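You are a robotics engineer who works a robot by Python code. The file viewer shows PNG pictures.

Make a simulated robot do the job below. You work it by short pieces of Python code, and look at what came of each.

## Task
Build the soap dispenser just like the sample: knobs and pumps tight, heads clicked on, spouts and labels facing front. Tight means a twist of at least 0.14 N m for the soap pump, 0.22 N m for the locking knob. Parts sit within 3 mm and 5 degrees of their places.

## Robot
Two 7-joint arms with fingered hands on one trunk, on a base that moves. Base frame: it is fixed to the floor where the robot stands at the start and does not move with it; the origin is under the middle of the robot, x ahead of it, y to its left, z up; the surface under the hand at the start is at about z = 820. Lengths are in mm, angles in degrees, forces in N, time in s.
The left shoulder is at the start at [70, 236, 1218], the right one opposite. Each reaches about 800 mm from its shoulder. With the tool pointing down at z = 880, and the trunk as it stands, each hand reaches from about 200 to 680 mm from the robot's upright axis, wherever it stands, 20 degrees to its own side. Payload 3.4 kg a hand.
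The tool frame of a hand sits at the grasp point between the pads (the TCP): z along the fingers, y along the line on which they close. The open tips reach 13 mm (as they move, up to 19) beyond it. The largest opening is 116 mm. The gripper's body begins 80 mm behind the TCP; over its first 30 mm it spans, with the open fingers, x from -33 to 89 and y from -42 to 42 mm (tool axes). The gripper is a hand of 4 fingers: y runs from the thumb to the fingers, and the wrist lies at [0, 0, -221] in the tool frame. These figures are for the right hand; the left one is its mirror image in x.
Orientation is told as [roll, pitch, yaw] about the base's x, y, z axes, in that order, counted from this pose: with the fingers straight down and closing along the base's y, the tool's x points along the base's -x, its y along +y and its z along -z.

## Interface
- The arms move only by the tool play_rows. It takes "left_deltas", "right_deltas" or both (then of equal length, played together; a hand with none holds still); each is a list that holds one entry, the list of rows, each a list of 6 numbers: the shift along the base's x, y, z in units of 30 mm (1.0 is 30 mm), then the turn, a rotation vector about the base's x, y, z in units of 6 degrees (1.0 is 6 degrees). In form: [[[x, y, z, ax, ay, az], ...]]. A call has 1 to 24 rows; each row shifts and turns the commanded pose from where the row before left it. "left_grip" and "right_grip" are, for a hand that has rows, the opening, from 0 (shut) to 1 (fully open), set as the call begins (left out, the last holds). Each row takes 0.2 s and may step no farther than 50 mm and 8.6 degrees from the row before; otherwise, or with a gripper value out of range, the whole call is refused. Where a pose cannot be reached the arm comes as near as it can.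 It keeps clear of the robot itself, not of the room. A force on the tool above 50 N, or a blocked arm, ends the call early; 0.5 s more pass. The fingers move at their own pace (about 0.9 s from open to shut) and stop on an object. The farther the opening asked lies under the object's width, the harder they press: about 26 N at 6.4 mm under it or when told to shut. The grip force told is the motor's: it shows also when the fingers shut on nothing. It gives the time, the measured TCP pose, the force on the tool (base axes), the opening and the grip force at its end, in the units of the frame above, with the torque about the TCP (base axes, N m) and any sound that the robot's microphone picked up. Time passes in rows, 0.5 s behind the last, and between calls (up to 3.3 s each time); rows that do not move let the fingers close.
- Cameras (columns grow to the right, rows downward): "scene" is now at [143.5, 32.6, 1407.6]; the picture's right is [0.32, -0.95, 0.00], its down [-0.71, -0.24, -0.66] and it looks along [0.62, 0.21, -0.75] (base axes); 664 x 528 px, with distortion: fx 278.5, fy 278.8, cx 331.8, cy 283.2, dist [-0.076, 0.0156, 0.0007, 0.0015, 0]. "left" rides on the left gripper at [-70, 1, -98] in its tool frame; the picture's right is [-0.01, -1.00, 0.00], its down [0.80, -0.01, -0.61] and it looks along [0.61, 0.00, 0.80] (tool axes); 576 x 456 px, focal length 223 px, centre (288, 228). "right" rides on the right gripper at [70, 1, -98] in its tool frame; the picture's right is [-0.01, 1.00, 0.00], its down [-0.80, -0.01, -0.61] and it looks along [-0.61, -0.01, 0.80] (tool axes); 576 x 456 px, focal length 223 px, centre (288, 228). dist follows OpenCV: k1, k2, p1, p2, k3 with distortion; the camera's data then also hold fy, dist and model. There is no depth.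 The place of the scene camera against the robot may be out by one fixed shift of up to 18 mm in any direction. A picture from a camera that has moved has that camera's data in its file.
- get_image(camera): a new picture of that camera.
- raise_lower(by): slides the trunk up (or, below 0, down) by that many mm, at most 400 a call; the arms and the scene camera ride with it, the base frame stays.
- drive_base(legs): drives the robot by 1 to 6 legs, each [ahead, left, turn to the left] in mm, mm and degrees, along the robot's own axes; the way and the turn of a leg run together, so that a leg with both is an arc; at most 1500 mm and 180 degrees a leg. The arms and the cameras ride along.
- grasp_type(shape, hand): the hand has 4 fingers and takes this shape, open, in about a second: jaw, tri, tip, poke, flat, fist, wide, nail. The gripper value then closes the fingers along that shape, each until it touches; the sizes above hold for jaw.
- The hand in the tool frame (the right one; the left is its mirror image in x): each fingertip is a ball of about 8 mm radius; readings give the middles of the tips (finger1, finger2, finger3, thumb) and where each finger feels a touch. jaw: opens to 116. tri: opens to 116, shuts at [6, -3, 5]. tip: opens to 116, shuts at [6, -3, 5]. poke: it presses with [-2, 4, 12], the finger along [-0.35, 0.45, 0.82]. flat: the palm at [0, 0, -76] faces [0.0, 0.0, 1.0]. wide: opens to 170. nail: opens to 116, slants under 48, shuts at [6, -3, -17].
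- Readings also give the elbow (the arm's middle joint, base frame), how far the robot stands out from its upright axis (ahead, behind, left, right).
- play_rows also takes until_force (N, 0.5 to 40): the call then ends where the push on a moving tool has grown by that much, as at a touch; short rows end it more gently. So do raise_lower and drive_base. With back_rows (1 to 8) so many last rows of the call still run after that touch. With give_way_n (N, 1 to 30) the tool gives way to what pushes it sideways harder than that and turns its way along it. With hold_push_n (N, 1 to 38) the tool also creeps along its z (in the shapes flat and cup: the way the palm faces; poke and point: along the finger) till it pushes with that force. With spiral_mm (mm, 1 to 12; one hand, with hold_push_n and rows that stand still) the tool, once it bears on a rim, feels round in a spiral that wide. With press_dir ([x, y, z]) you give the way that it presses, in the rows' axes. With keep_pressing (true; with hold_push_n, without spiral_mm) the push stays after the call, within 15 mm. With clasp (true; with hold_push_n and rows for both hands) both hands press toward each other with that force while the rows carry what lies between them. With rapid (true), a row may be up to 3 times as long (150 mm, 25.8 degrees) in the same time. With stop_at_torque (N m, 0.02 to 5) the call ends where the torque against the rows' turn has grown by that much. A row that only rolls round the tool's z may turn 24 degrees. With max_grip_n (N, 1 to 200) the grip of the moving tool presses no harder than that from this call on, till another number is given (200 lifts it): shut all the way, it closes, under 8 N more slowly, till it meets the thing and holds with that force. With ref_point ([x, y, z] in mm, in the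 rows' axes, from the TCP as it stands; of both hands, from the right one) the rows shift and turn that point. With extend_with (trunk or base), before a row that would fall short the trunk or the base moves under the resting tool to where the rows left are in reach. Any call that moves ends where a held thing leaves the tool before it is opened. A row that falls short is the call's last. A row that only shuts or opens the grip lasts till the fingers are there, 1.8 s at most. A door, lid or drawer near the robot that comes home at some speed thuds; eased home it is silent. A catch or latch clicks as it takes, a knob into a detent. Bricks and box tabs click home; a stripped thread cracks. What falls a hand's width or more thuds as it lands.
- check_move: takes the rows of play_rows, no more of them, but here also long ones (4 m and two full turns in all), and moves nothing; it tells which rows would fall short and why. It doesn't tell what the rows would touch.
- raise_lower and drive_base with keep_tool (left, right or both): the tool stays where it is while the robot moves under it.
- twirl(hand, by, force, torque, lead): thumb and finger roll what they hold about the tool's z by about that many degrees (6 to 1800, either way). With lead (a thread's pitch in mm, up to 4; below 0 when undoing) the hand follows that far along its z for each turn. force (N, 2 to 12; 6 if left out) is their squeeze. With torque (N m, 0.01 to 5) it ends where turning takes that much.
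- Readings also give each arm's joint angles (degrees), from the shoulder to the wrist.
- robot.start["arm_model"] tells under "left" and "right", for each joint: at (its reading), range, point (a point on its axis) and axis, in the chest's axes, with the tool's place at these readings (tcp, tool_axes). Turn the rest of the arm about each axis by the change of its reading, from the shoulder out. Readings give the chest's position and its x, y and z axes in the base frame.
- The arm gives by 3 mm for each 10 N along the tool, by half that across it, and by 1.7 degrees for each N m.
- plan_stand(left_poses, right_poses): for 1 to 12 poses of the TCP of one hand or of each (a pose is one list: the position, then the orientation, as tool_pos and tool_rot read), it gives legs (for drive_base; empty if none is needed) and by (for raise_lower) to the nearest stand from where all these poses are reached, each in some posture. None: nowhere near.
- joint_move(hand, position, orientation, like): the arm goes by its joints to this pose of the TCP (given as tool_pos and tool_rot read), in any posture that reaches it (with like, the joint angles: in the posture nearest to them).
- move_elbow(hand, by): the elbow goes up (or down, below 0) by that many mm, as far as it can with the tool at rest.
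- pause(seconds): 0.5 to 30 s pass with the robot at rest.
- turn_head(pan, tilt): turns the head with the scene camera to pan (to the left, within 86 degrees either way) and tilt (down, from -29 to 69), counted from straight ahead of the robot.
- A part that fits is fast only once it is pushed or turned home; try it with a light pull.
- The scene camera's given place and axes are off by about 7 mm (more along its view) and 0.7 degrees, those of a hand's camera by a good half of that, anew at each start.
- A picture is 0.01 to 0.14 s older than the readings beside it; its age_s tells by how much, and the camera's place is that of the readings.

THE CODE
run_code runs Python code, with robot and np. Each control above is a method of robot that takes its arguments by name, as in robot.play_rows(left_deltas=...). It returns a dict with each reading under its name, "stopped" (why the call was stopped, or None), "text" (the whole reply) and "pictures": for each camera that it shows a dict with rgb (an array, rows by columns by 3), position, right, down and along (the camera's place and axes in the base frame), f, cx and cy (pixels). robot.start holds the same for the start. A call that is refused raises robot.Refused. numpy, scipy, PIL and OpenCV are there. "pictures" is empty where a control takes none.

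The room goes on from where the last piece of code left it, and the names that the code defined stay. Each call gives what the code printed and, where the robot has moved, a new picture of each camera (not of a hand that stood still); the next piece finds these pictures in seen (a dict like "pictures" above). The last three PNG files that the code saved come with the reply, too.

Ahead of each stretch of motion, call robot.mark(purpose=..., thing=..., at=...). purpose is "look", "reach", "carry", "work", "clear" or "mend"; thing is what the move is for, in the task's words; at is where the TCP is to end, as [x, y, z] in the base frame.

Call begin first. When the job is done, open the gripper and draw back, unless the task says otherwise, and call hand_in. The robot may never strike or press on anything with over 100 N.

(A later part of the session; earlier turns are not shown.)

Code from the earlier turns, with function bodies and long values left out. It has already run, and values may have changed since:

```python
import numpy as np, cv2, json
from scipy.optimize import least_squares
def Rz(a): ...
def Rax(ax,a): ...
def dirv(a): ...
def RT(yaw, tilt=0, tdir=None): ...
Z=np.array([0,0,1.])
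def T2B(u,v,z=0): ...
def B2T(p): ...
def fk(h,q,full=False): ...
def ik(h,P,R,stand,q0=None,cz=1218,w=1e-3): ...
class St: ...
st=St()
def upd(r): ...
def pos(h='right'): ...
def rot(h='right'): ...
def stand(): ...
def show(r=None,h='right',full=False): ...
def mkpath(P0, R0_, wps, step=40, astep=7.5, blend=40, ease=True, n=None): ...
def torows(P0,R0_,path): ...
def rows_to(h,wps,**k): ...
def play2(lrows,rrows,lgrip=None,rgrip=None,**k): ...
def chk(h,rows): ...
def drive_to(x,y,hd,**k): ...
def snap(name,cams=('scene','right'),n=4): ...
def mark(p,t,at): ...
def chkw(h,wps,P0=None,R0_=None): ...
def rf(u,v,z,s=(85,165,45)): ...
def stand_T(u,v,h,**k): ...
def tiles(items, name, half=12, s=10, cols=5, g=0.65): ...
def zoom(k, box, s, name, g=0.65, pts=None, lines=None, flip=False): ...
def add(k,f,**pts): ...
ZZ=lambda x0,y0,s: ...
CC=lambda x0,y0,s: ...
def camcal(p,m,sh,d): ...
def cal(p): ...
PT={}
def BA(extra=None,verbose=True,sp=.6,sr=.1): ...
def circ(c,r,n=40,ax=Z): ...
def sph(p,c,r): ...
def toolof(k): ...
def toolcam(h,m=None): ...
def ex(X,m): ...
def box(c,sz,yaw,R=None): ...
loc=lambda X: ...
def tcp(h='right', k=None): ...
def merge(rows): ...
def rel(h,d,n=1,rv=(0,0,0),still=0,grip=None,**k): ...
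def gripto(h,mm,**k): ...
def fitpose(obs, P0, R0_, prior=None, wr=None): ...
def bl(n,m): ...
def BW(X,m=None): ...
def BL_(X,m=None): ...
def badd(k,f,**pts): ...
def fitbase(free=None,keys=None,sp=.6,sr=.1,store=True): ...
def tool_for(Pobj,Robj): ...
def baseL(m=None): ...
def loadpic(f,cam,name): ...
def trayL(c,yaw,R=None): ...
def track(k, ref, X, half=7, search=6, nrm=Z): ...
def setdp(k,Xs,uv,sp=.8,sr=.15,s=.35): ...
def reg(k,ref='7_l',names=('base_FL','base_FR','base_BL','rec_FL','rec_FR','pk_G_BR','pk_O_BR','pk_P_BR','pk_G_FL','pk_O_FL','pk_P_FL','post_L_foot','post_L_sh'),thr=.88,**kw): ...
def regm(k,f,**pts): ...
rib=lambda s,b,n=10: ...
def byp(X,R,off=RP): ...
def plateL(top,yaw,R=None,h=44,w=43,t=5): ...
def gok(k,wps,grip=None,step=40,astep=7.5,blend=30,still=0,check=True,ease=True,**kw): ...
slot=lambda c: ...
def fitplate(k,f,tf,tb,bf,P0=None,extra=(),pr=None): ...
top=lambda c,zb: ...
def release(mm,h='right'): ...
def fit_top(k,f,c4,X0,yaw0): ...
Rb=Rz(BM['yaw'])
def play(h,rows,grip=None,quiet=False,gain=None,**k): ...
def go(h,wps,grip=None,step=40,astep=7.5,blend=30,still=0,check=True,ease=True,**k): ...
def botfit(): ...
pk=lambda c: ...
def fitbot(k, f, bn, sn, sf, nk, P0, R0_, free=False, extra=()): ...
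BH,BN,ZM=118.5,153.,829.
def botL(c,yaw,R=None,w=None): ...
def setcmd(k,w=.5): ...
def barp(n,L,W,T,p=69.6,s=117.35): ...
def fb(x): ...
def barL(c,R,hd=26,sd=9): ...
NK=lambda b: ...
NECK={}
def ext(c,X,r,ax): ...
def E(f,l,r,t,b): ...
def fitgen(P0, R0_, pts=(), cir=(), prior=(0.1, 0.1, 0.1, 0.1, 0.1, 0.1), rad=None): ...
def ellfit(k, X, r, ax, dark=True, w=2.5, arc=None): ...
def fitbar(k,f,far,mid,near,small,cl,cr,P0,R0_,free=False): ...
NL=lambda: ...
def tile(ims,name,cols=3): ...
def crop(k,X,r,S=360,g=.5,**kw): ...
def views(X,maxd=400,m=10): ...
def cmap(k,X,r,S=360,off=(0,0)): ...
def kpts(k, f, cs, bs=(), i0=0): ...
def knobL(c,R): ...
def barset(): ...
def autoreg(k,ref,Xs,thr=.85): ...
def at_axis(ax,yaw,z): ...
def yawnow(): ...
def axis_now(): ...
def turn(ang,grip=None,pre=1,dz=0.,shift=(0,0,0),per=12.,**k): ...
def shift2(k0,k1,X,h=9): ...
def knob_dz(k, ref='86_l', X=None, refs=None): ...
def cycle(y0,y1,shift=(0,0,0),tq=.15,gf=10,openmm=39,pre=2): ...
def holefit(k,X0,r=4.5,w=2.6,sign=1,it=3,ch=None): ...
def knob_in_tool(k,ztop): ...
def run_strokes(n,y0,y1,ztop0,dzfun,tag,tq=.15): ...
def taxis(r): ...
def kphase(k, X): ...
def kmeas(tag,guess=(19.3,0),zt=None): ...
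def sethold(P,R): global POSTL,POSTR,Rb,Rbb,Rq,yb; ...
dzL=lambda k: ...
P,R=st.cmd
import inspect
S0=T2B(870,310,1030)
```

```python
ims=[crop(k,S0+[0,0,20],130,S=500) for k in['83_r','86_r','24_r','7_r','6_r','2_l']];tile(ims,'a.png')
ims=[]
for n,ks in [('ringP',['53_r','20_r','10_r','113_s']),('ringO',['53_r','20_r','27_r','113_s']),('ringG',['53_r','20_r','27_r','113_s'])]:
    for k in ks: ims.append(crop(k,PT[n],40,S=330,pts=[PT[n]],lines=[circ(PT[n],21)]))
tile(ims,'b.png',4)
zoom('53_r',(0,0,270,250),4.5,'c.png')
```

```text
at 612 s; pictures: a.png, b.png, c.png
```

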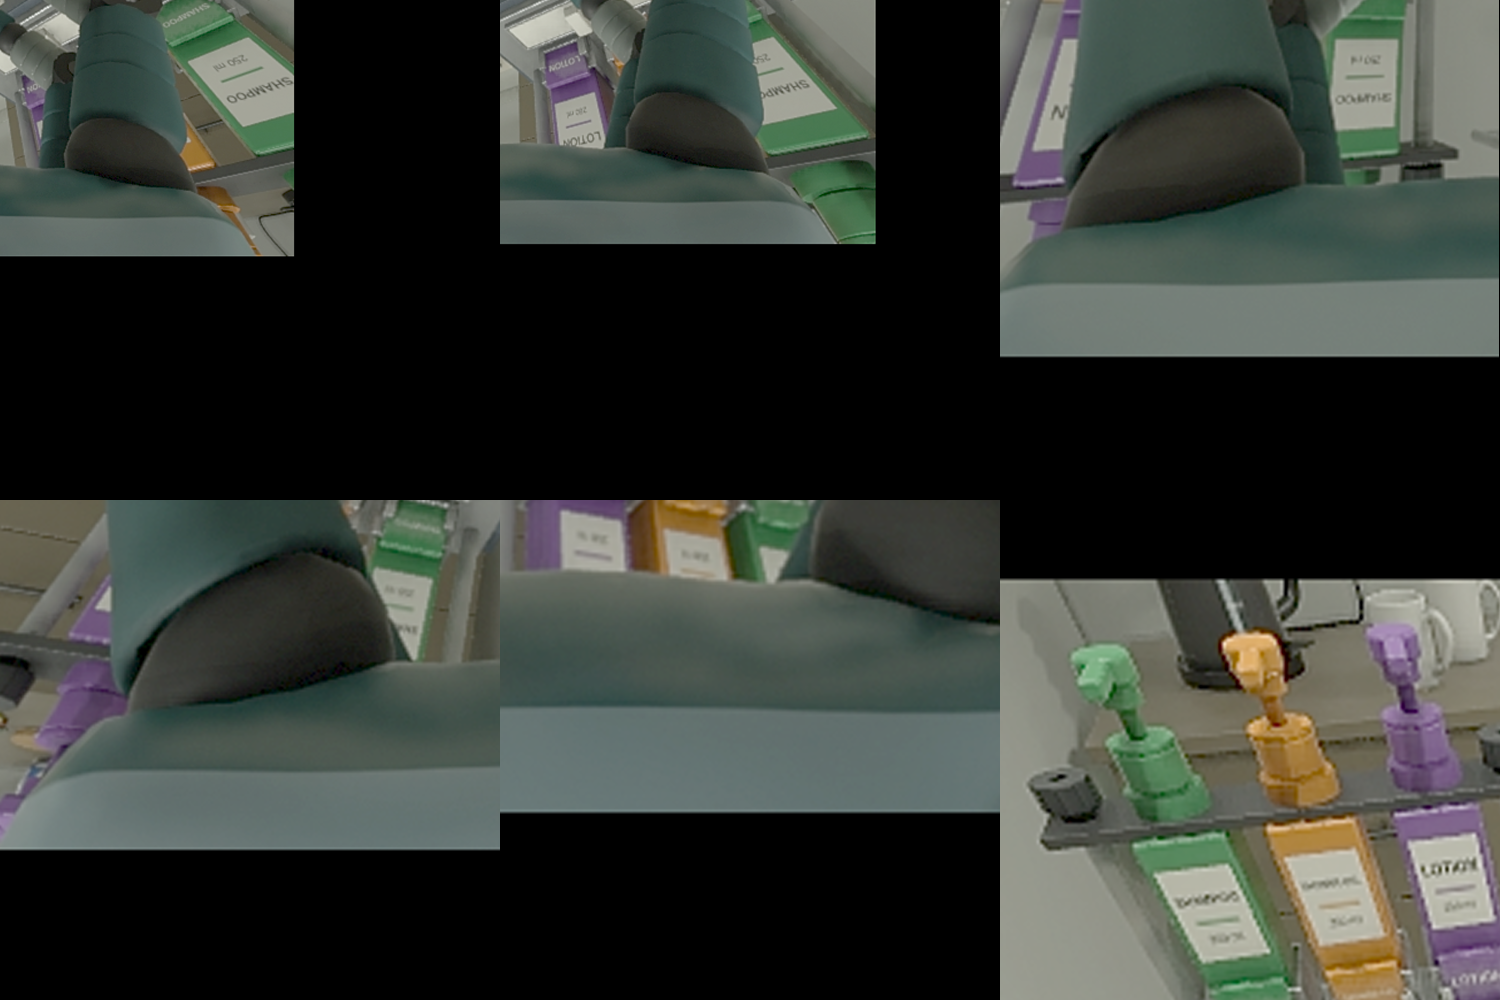

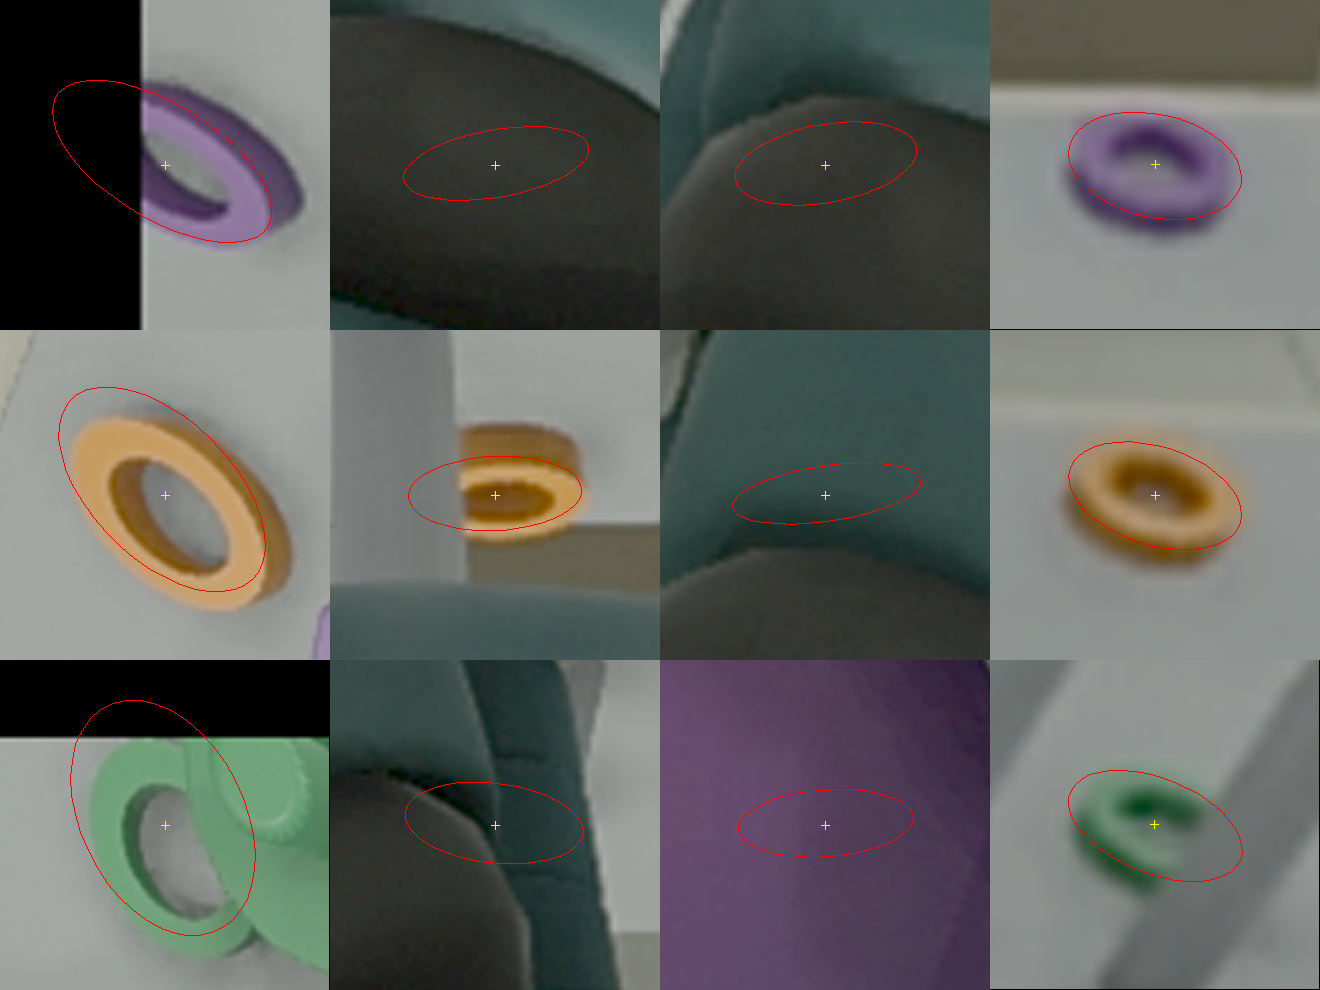

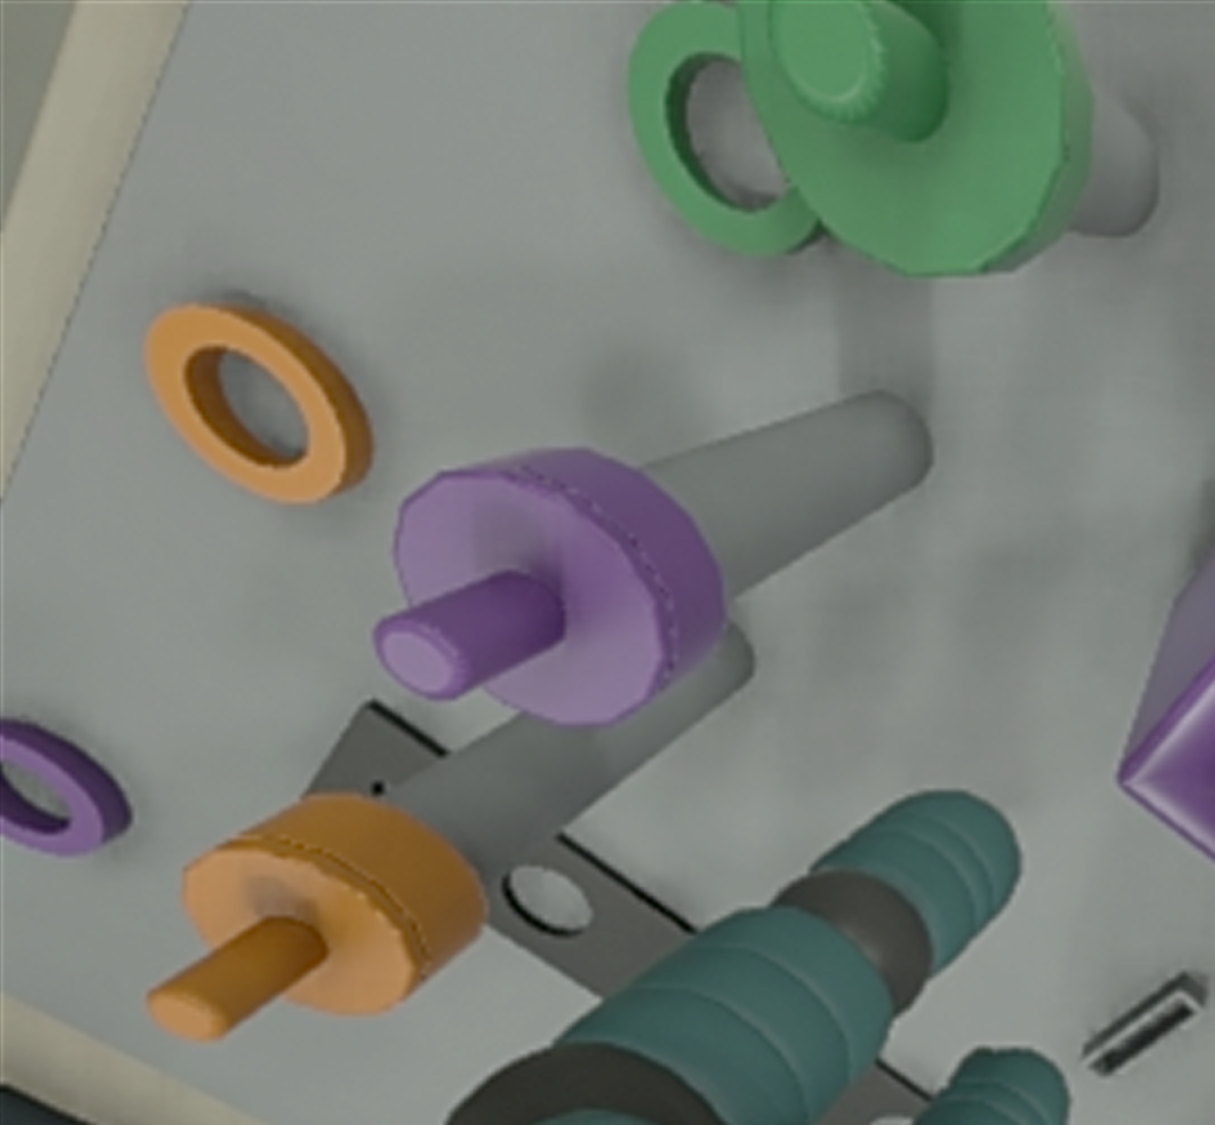

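```python
f=ZZ(0,0,4.5);c53=cal('53_r');nan=np.nan
print(E(f,146,343,303,503),ext(c53,PT['ringO'],21,Z))
def fitc(obs,x0,pri=None):
    # obs: (cam key, fn(x)->(centre,r), extents)
    def g(x): return np.concatenate([np.nan_to_num(ext(cal(k),*fn(x),Z)-e) for k,fn,e in obs]+[(x-np.array(x0))*(1e-3 if pri is None else np.array(pri))])
    s=least_squares(g,np.array(x0,float));print(s.x.round(2),'res',s.fun[:-len(x0)].round(1));return s.x
top=lambda x:(np.r_[x[:2],ZM+x[2]],x[3]);inn=lambda x:(np.r_[x[:2],ZM+x[2]],x[4]);bot=lambda x:(np.r_[x[:2],ZM],x[3])
xO=fitc([('53_r',top,E(f,146,343,303,503)),('53_r',inn,E(f,184,309,346,467)),('53_r',bot,E(f,nan,372,nan,nan))],[931,96,7,21,13])
xG=fitc([('53_r',top,E(f,628,nan,-2,256)),('53_r',inn,E(f,665,nan,53,212))],[929,-41,xO[2],xO[3],xO[4]],[1e-3,1e-3,3,3,3])
xP=fitc([('53_r',top,E(f,nan,104,nan,857)),('53_r',inn,E(f,nan,70,nan,835)),('53_r',bot,E(f,nan,132,718,nan))],[885,253,xO[2],xO[3],xO[4]],[1e-3,1e-3,1,3,3])
# pumps: x,y,ztop stem, r stem, z collar top, r collar, z collar bottom, r tube
sT=lambda x:(np.r_[x[:2],x[2]],x[3]);cT=lambda x:(np.r_[x[:2],x[4]],x[5]);cB=lambda x:(np.r_[x[:2],x[6]],x[5]);tB=lambda x:(np.r_[x[:2],ZM],x[7]);sB=lambda x:(np.r_[x[:2],x[4]],x[3])
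pP=fitc([('53_r',sT,E(f,374,nan,nan,701)),('53_r',sB,E(f,nan,566,571,nan)),('53_r',cT,E(f,394,668,467,724)),('53_r',cB,E(f,nan,726,447,nan)),('53_r',tB,E(f,nan,932,391,nan))],[865,-36,999,5,978,17,955,10])
pO=fitc([('53_r',sT,E(f,147,nan,nan,1041)),('53_r',sB,E(f,nan,327,916,nan)),('53_r',cT,E(f,182,419,840,1015)),('53_r',cB,E(f,nan,486,794,nan)),('53_r',tB,E(f,nan,754,nan,nan))],[842,40,999,5,978,17,955,10],[1e-3]*7+[.3])
for x in(xO,xG,xP,pP,pO): print(B2T(np.r_[x[:2],0]))
print(c53['position'])
```

```text
[ 32.44  76.22  67.33 111.78] [ 29.64  76.7   60.77 107.59]
[926.86  97.81   9.15  19.94  12.37] res [-0.3  0.4  0.4 -0.3  0.1 -0.1 -0.2  0.1  0.  -0.   0.   0. ]
[923.2  -41.81   9.15  19.96  12.4 ] res [-0.3  0.   0.3 -0.1  0.3  0.  -0.1 -0.1]
[883.81 254.49   9.33  19.99  12.35] res [ 0.  -0.2  0.  -0.   0.   0.4  0.  -0.2  0.  -0.2  0.2  0. ]
[864.5  -35.06 999.93   4.18 976.77  16.36 958.63  10.9 ] res [-0.3  0.   0.  -0.6  0.   0.7  0.4  0.   0.1 -0.4  0.1  0.5  0.  -0.1 -0.3  0.   0.  -0.  -0.   0. ]
[ 839.98   39.86 1001.66    3.19  977.42   16.59  960.11   10.  ] res [-0.1  0.   0.  -0.1  0.   0.1  0.1  0.  -0.1  0.2  0.3 -0.1  0.  -0.1 -0.2  0.   0.  -0.   0.   0. ]
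[ 912.73 -188.61    0.  ]
[ 866.79 -320.51    0.  ]
[919.34 -26.27   0.  ]
[ 812.91 -296.24    0.  ]
[ 812.34 -217.41    0.  ]
[ 861.39 -142.47 1117.53]
at 612 s; pictures: none, as the robot has not moved
```

```python
RING={'O':np.r_[xO[:2],ZM],'G':np.r_[xG[:2],ZM],'P':np.r_[xP[:2],ZM]}
PUMP={'P':np.r_[pP[:2],ZM],'O':np.r_[pO[:2],ZM],'G':T2B(813.2,-375.6,ZM)}
r=st.r if hasattr(st,'r') else None
print([a for a in dir(st) if not a.startswith('_')])
r=robot.check_move(right_deltas=[[[0]*6]]);print(r['text'][:2500])
print(robot.start['text'][:3000])
```

```text
['cmd', 'last', 'log', 'r']
every row is in reach
right fingertips at the last pose, as now bent (base frame): [[377.0, 639.0, 1025.0], [344.0, 657.0, 1025.0], [371.0, 706.0, 1026.0], [403.0, 688.0, 1025.0]]
time: 0.0
left_tool_pos: [334.4, 336.8, 1115.3]
left_tool_rot: [0.0, 0.1, 0.0]
left_contact_force: [-0.2, -0.2, -0.6]
left_wrist_torque: [-0.02, 0.01, -0.04]
left_finger_gap: 115.9
left_grasp_force: 0.1
left_shape: jaw
left_fingertips: [[-18.8, 66.1, 5.5], [19.3, 66.0, 4.8], [19.8, -65.7, 5.0], [-19.4, -66.1, 4.2]]
left_joint angles: [41.0, 82.8, -13.9, 128.1, -76.8, 114.7, -45.6]
left_elbow: [118.3, 511.0, 1208.2]
right_tool_pos: [410.3, -25.7, 1199.2]
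right_tool_rot: [0.0, 0.1, 0.0]
right_contact_force: [-0.2, -1.2, 0.0]
right_wrist_torque: [0.02, -0.02, -0.03]
right_finger_gap: 115.9
right_grasp_force: 0.1
right_shape: jaw
right_fingertips: [[19.3, 64.9, 4.7], [-19.4, 65.6, 5.2], [-18.9, -65.3, 4.4], [19.5, -65.7, 4.9]]
right_joint angles: [102.4, 16.8, -67.7, 90.9, -76.5, 115.0, 169.5]
right_elbow: [330.2, -291.4, 1287.0]
trunk travel left (down, up): [-725.0, 215.0]
robot x, y, heading: [-0.5, 1.2, 0.0]
stands out: [452.0, 263.0, 577.0, 357.0]
chest position: [2.8, 2.0, 1218.2]
chest axes: [[1.0, 0.0, -0.0023], [0.0, 1.0, -0.0012], [0.0023, 0.0012, 1.0]]
head pan, tilt: [18.9, 48.7]
at 612 s; pictures: scene
```

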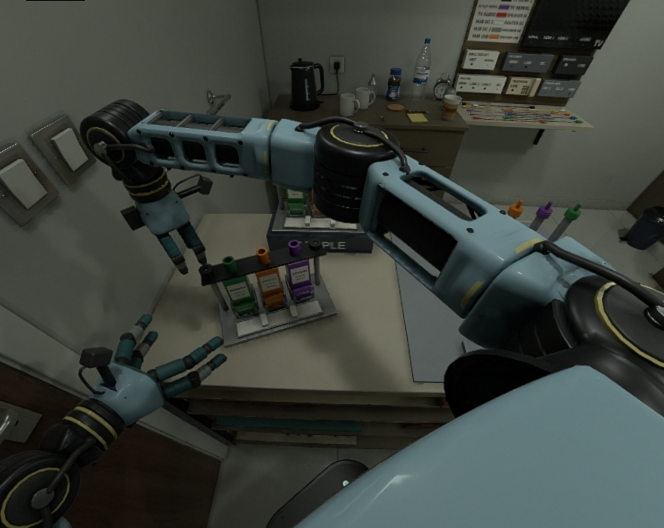

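```python
print(st.r['text'][:1800] if isinstance(st.r,dict) else st.r)
def bx(lo,hi):
    lo=np.array(lo,float);hi=np.array(hi,float);C=[[0,0,0],[1,0,0],[1,1,0],[0,1,0],[0,0,0],[0,0,1],[1,0,1],[1,0,0],[1,0,1],[1,1,1],[1,1,0],[1,1,1],[0,1,1],[0,1,0],[0,1,1],[0,0,1]]
    return lo+np.array(C)*(hi-lo)
P,R=tcp()
W=lambda L:P+np.array(L)@R.T
Ls=[W(bx([-33,-42,-123],[33,42,-76])),(W(bx([55,-15,-120],[89,15,-90])),(0,255,0)),(W(circ([0,0,-175],40)),(0,255,255)),(W(circ([0,0,-221],50)),(0,255,255))]
a=crop('124_s',P+[0,0,110],150,S=750,lines=Ls);b=crop('124_s',P+[0,0,110],150,S=750)
tile([a,b],'a.png',2)
Pl,Rl=tcp('left');W2=lambda L:Pl+(np.array(L)*[-1,1,1])@Rl.T
Ls=[W2(bx([-33,-42,-123],[33,42,-76])),(W2(bx([55,-15,-120],[89,15,-90])),(0,255,0)),(W2(circ([0,0,-175],40)),(0,255,255)),(W2(circ([0,0,-221],50)),(0,255,255))]
a=crop('124_s',W2([0,0,-90]),170,S=750,lines=Ls);b=crop('124_s',W2([0,0,-90]),170,S=750);tile([a,b],'b.png',2)
tile([zoom(k,(0,0,576,456),1.3,None) for k in ['124_l','120_l','104_l','108_l']],'c.png',2)
```

```text
time: 612.0
left_tool_pos: [231.4, 585.6, 1002.2]
left_tool_rot: [0.4, -71.9, 2.4]
left_contact_force: [-0.9, 0.0, -0.1]
left_wrist_torque: [0.0, 0.0, -0.03]
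left_finger_gap: 115.9
left_grasp_force: 0.0
left_shape: jaw
left_fingertips: [[-18.8, 66.1, 5.5], [19.3, 66.0, 4.8], [19.8, -65.7, 5.0], [-19.4, -66.1, 4.2]]
left_joint angles: [-9.0, 16.9, -17.4, 133.5, -132.2, 53.5, -120.3]
left_elbow: [-217.8, 426.3, 950.9]
right_tool_pos: [374.4, 673.7, 1030.1]
right_tool_rot: [0.0, 0.1, 151.1]
right_contact_force: [0.8, -0.2, 0.1]
right_wrist_torque: [-0.02, 0.03, 0.0]
right_finger_gap: 39.6
right_grasp_force: 0.0
right_shape: tip
right_fingertips: [[18.9, 27.8, 5.0], [-18.4, 28.1, 5.7], [-18.6, -28.4, 3.9], [17.7, -27.7, 4.5]]
right_joint angles: [91.3, 10.2, -84.6, 55.7, -92.3, 95.2, 42.2]
right_elbow: [415.1, 370.4, 1224.2]
right joints allow a turn about the tool's z of: [130.0, -210.0]
trunk travel left (down, up): [-724.0, 216.0]
robot x, y, heading: [14.9, 215.3, 57.9]
stands out: [644.0, 263.0, 371.0, 325.0]
chest position: [13.9, 216.8, 1216.5]
chest axes: [[0.5321, 0.8467, -0.0025], [-0.8467, 0.5321, -0.0002], [0.0012, 0.0023, 1.0]]
head pan, tilt: [-38.0, 50.0]
at 612 s; pictures: a.png, b.png, c.png
```

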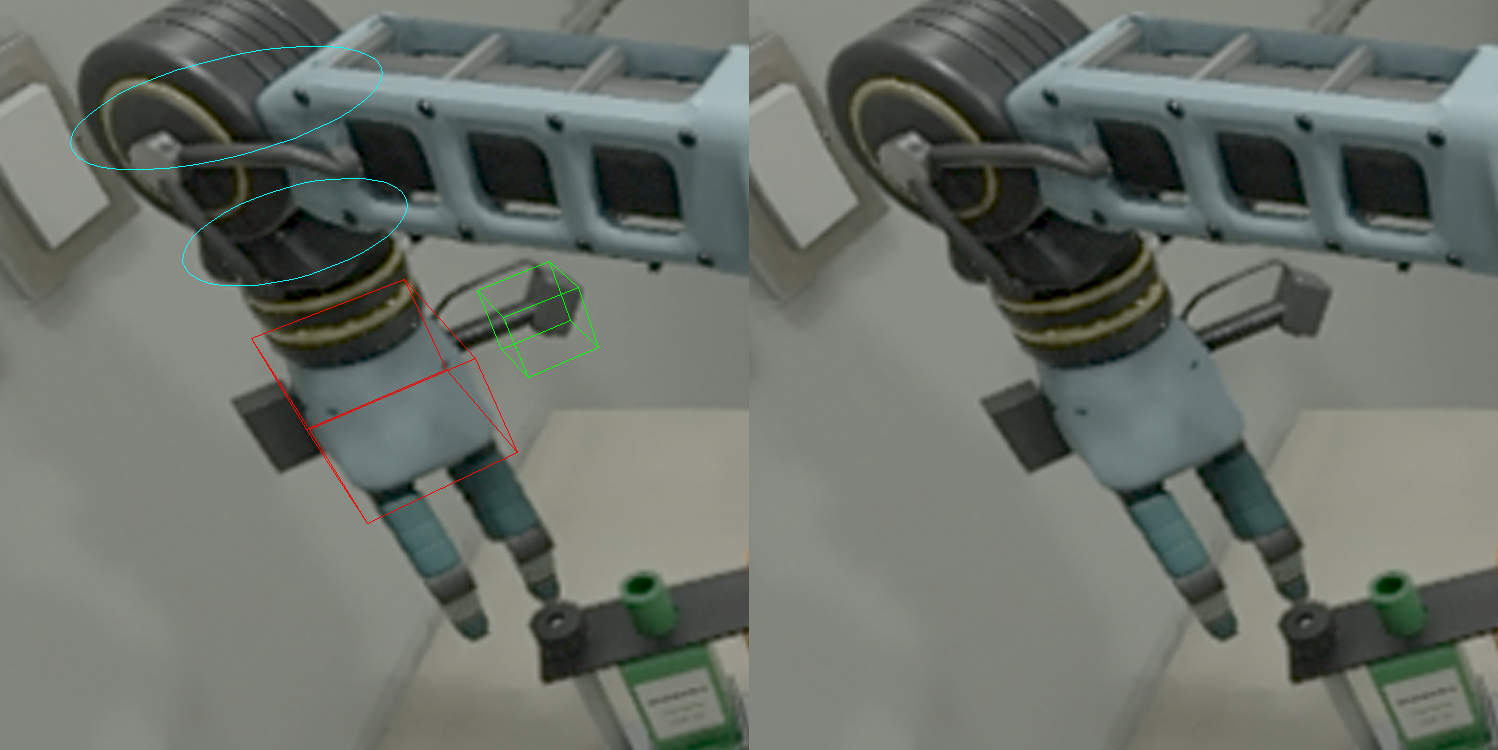

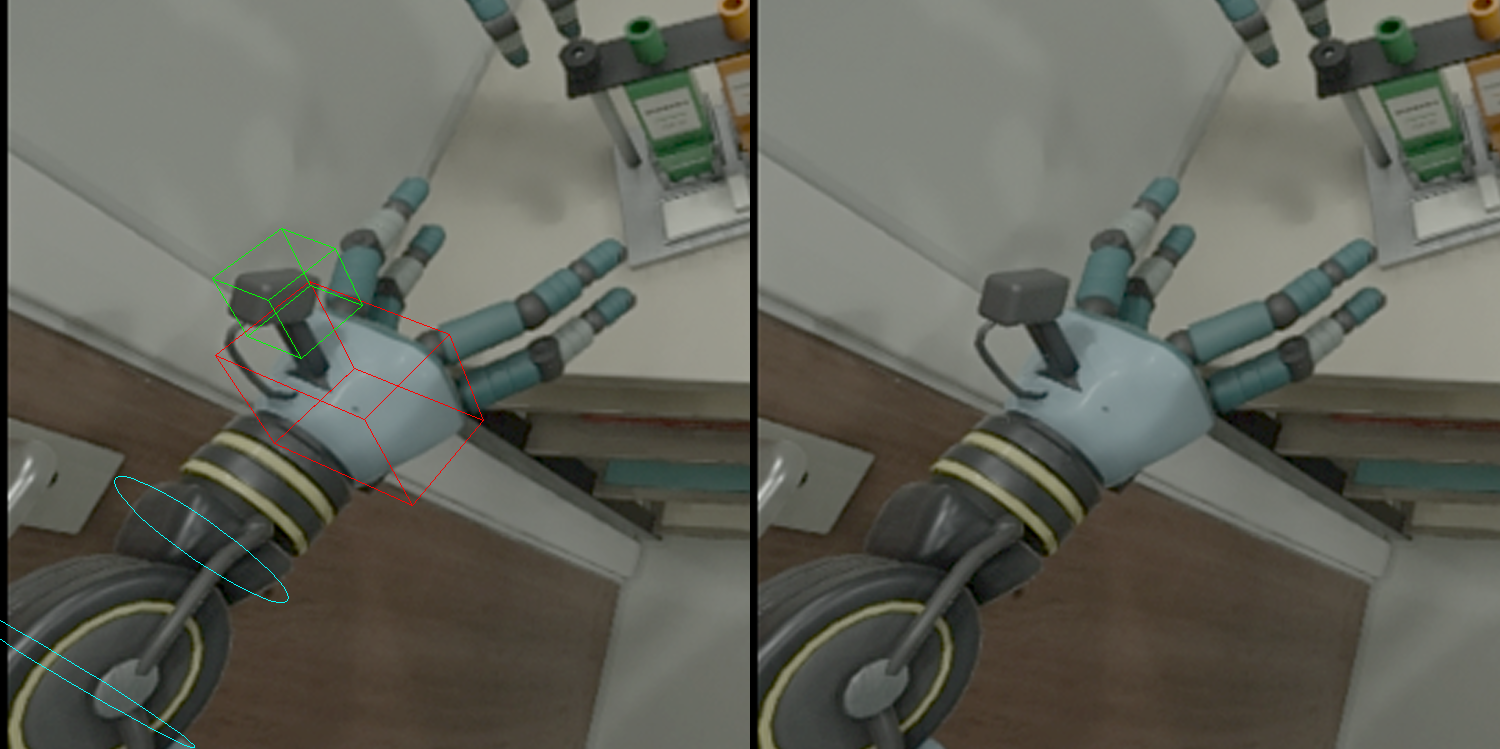

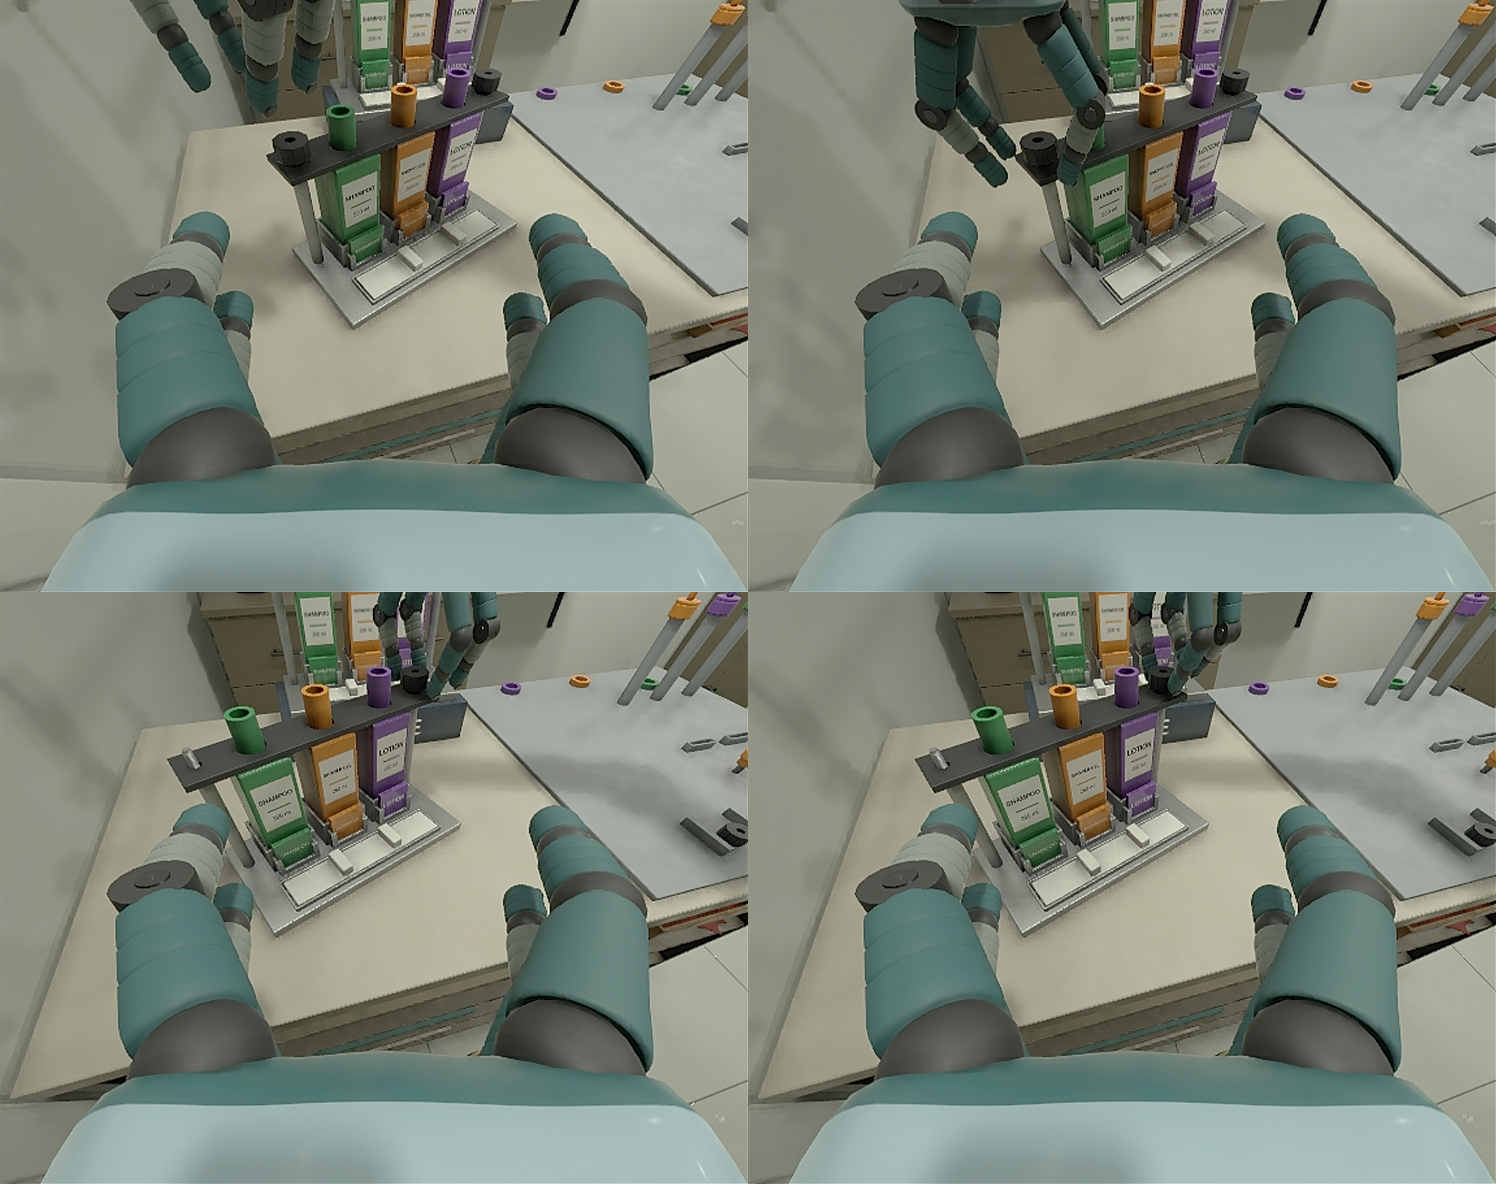

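```python
g=globals();print([k for k in g if k.isupper() and not k.startswith('_')])
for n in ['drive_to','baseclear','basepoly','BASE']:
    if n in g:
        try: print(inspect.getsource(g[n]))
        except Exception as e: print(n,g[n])
print([k for k,v in g.items() if callable(v) and getattr(v,'__module__','')==drive_to.__module__ and not k.startswith('_')])
ims=[zoom(k,(0,0,664,528),.9,None,g=.5) for k in ['0_s','1_s','6_s','47_s','53_s','101_s']];tile(ims,'a.png',3)
ims=[zoom(k,(0,0,576,456),.9,None,g=.5) for k in ['0_r','0_l','1_r','47_r','49_r','108_r']];tile(ims,'b.png',3)
```

```text
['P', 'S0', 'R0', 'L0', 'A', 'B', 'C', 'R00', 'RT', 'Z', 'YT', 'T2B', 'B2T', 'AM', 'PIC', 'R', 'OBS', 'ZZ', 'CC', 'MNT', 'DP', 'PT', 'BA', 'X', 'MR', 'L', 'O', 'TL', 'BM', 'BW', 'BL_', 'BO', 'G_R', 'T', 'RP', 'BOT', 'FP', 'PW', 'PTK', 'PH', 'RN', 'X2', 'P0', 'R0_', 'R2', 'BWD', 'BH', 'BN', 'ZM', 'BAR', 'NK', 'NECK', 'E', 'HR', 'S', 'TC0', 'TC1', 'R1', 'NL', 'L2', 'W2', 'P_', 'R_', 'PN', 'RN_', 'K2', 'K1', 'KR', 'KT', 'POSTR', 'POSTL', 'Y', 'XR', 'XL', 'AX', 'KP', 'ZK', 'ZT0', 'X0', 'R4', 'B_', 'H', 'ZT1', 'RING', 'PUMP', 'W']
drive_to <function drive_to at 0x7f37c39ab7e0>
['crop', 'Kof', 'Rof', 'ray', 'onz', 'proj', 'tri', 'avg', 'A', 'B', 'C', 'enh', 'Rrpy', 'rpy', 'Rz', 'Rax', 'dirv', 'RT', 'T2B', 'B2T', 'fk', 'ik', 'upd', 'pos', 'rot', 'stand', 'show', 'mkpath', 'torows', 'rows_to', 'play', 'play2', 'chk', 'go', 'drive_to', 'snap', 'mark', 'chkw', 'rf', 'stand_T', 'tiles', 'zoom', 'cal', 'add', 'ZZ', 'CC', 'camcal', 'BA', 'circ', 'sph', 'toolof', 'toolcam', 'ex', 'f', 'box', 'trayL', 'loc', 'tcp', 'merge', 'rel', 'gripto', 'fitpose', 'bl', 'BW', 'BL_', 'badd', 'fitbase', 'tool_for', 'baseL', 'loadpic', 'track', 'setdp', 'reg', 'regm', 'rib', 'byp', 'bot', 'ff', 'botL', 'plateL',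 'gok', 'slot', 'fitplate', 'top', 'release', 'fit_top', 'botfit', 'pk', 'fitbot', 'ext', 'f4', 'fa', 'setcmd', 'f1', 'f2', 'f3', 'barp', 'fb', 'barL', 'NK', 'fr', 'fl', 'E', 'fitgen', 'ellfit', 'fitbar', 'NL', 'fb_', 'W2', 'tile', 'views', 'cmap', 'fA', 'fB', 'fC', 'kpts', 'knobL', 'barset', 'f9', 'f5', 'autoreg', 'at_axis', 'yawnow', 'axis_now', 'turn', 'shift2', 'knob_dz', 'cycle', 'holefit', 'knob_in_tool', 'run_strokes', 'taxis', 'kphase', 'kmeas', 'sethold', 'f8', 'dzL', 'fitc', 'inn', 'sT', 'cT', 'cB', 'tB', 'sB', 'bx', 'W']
at 612 s; pictures: a.png, b.png
```

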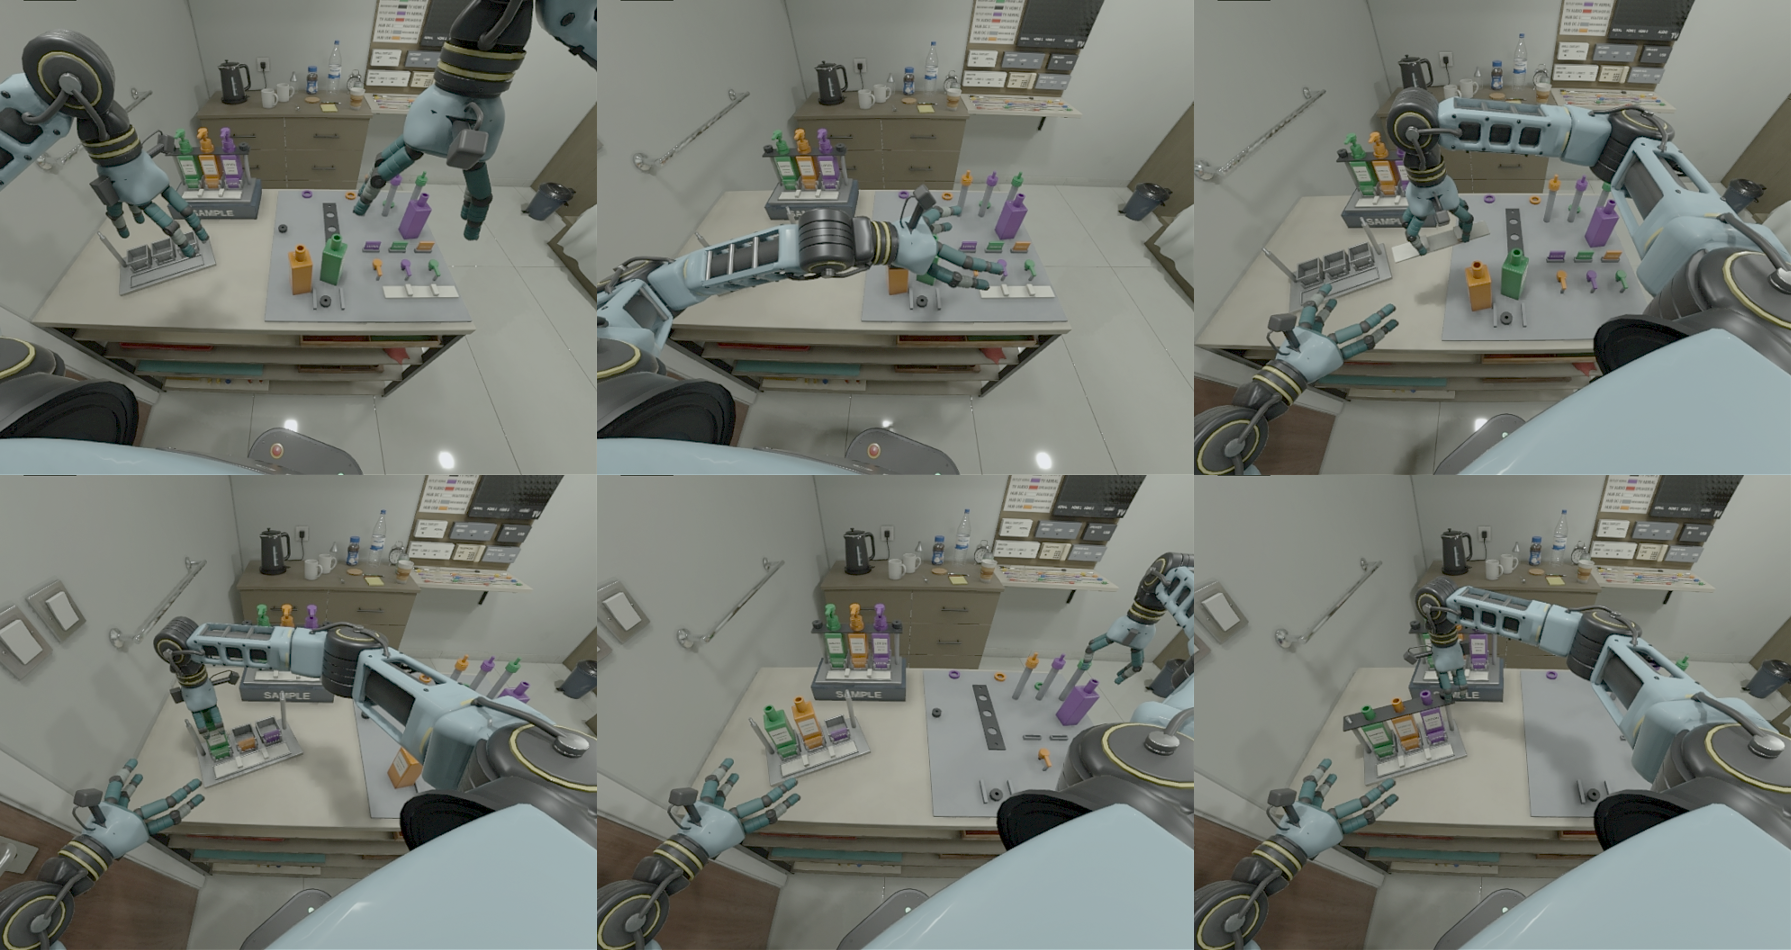

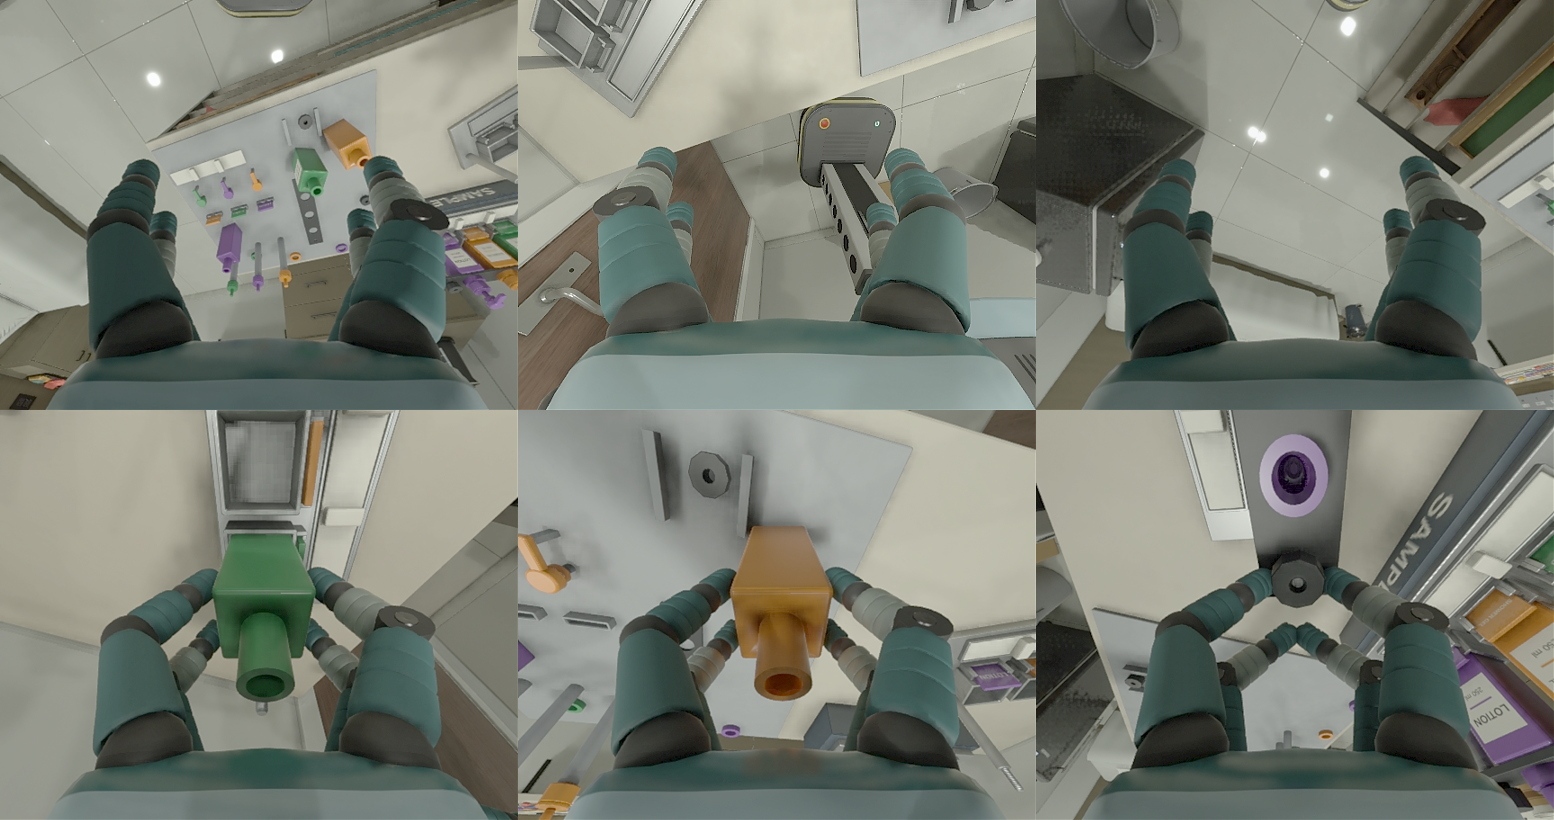

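```python
def rr_(a,b,r,z):
    L=[]
    for sx,sy,t0 in[(1,1,0),(-1,1,90),(-1,-1,180),(1,-1,270)]:
        for t in np.radians(t0+np.linspace(0,90,8)): L.append([sx*(a-r)+r*np.cos(t),sy*(b-r)+r*np.sin(t),z])
    return np.array(L+L[:1])
a=zoom('0_l',(290,90,450,230),5,None,g=.5,lines=[rr_(263,220,100,120),(rr_(263,220,100,220),(0,255,0))])
b=zoom('0_l',(290,90,450,230),5,None,g=.5);tile([a,b],'a.png',2)
a=zoom('0_s',(240,440,440,528),5,None,g=.5,lines=[rr_(263,220,100,120),(rr_(263,220,100,220),(0,255,0))])
b=zoom('0_r',(220,0,380,50),6,None,g=.5,lines=[rr_(263,220,100,120),(rr_(263,220,100,220),(0,255,0))]);tile([a,b],'b.png',1)
```

```text
at 612 s; pictures: a.png, b.png
```

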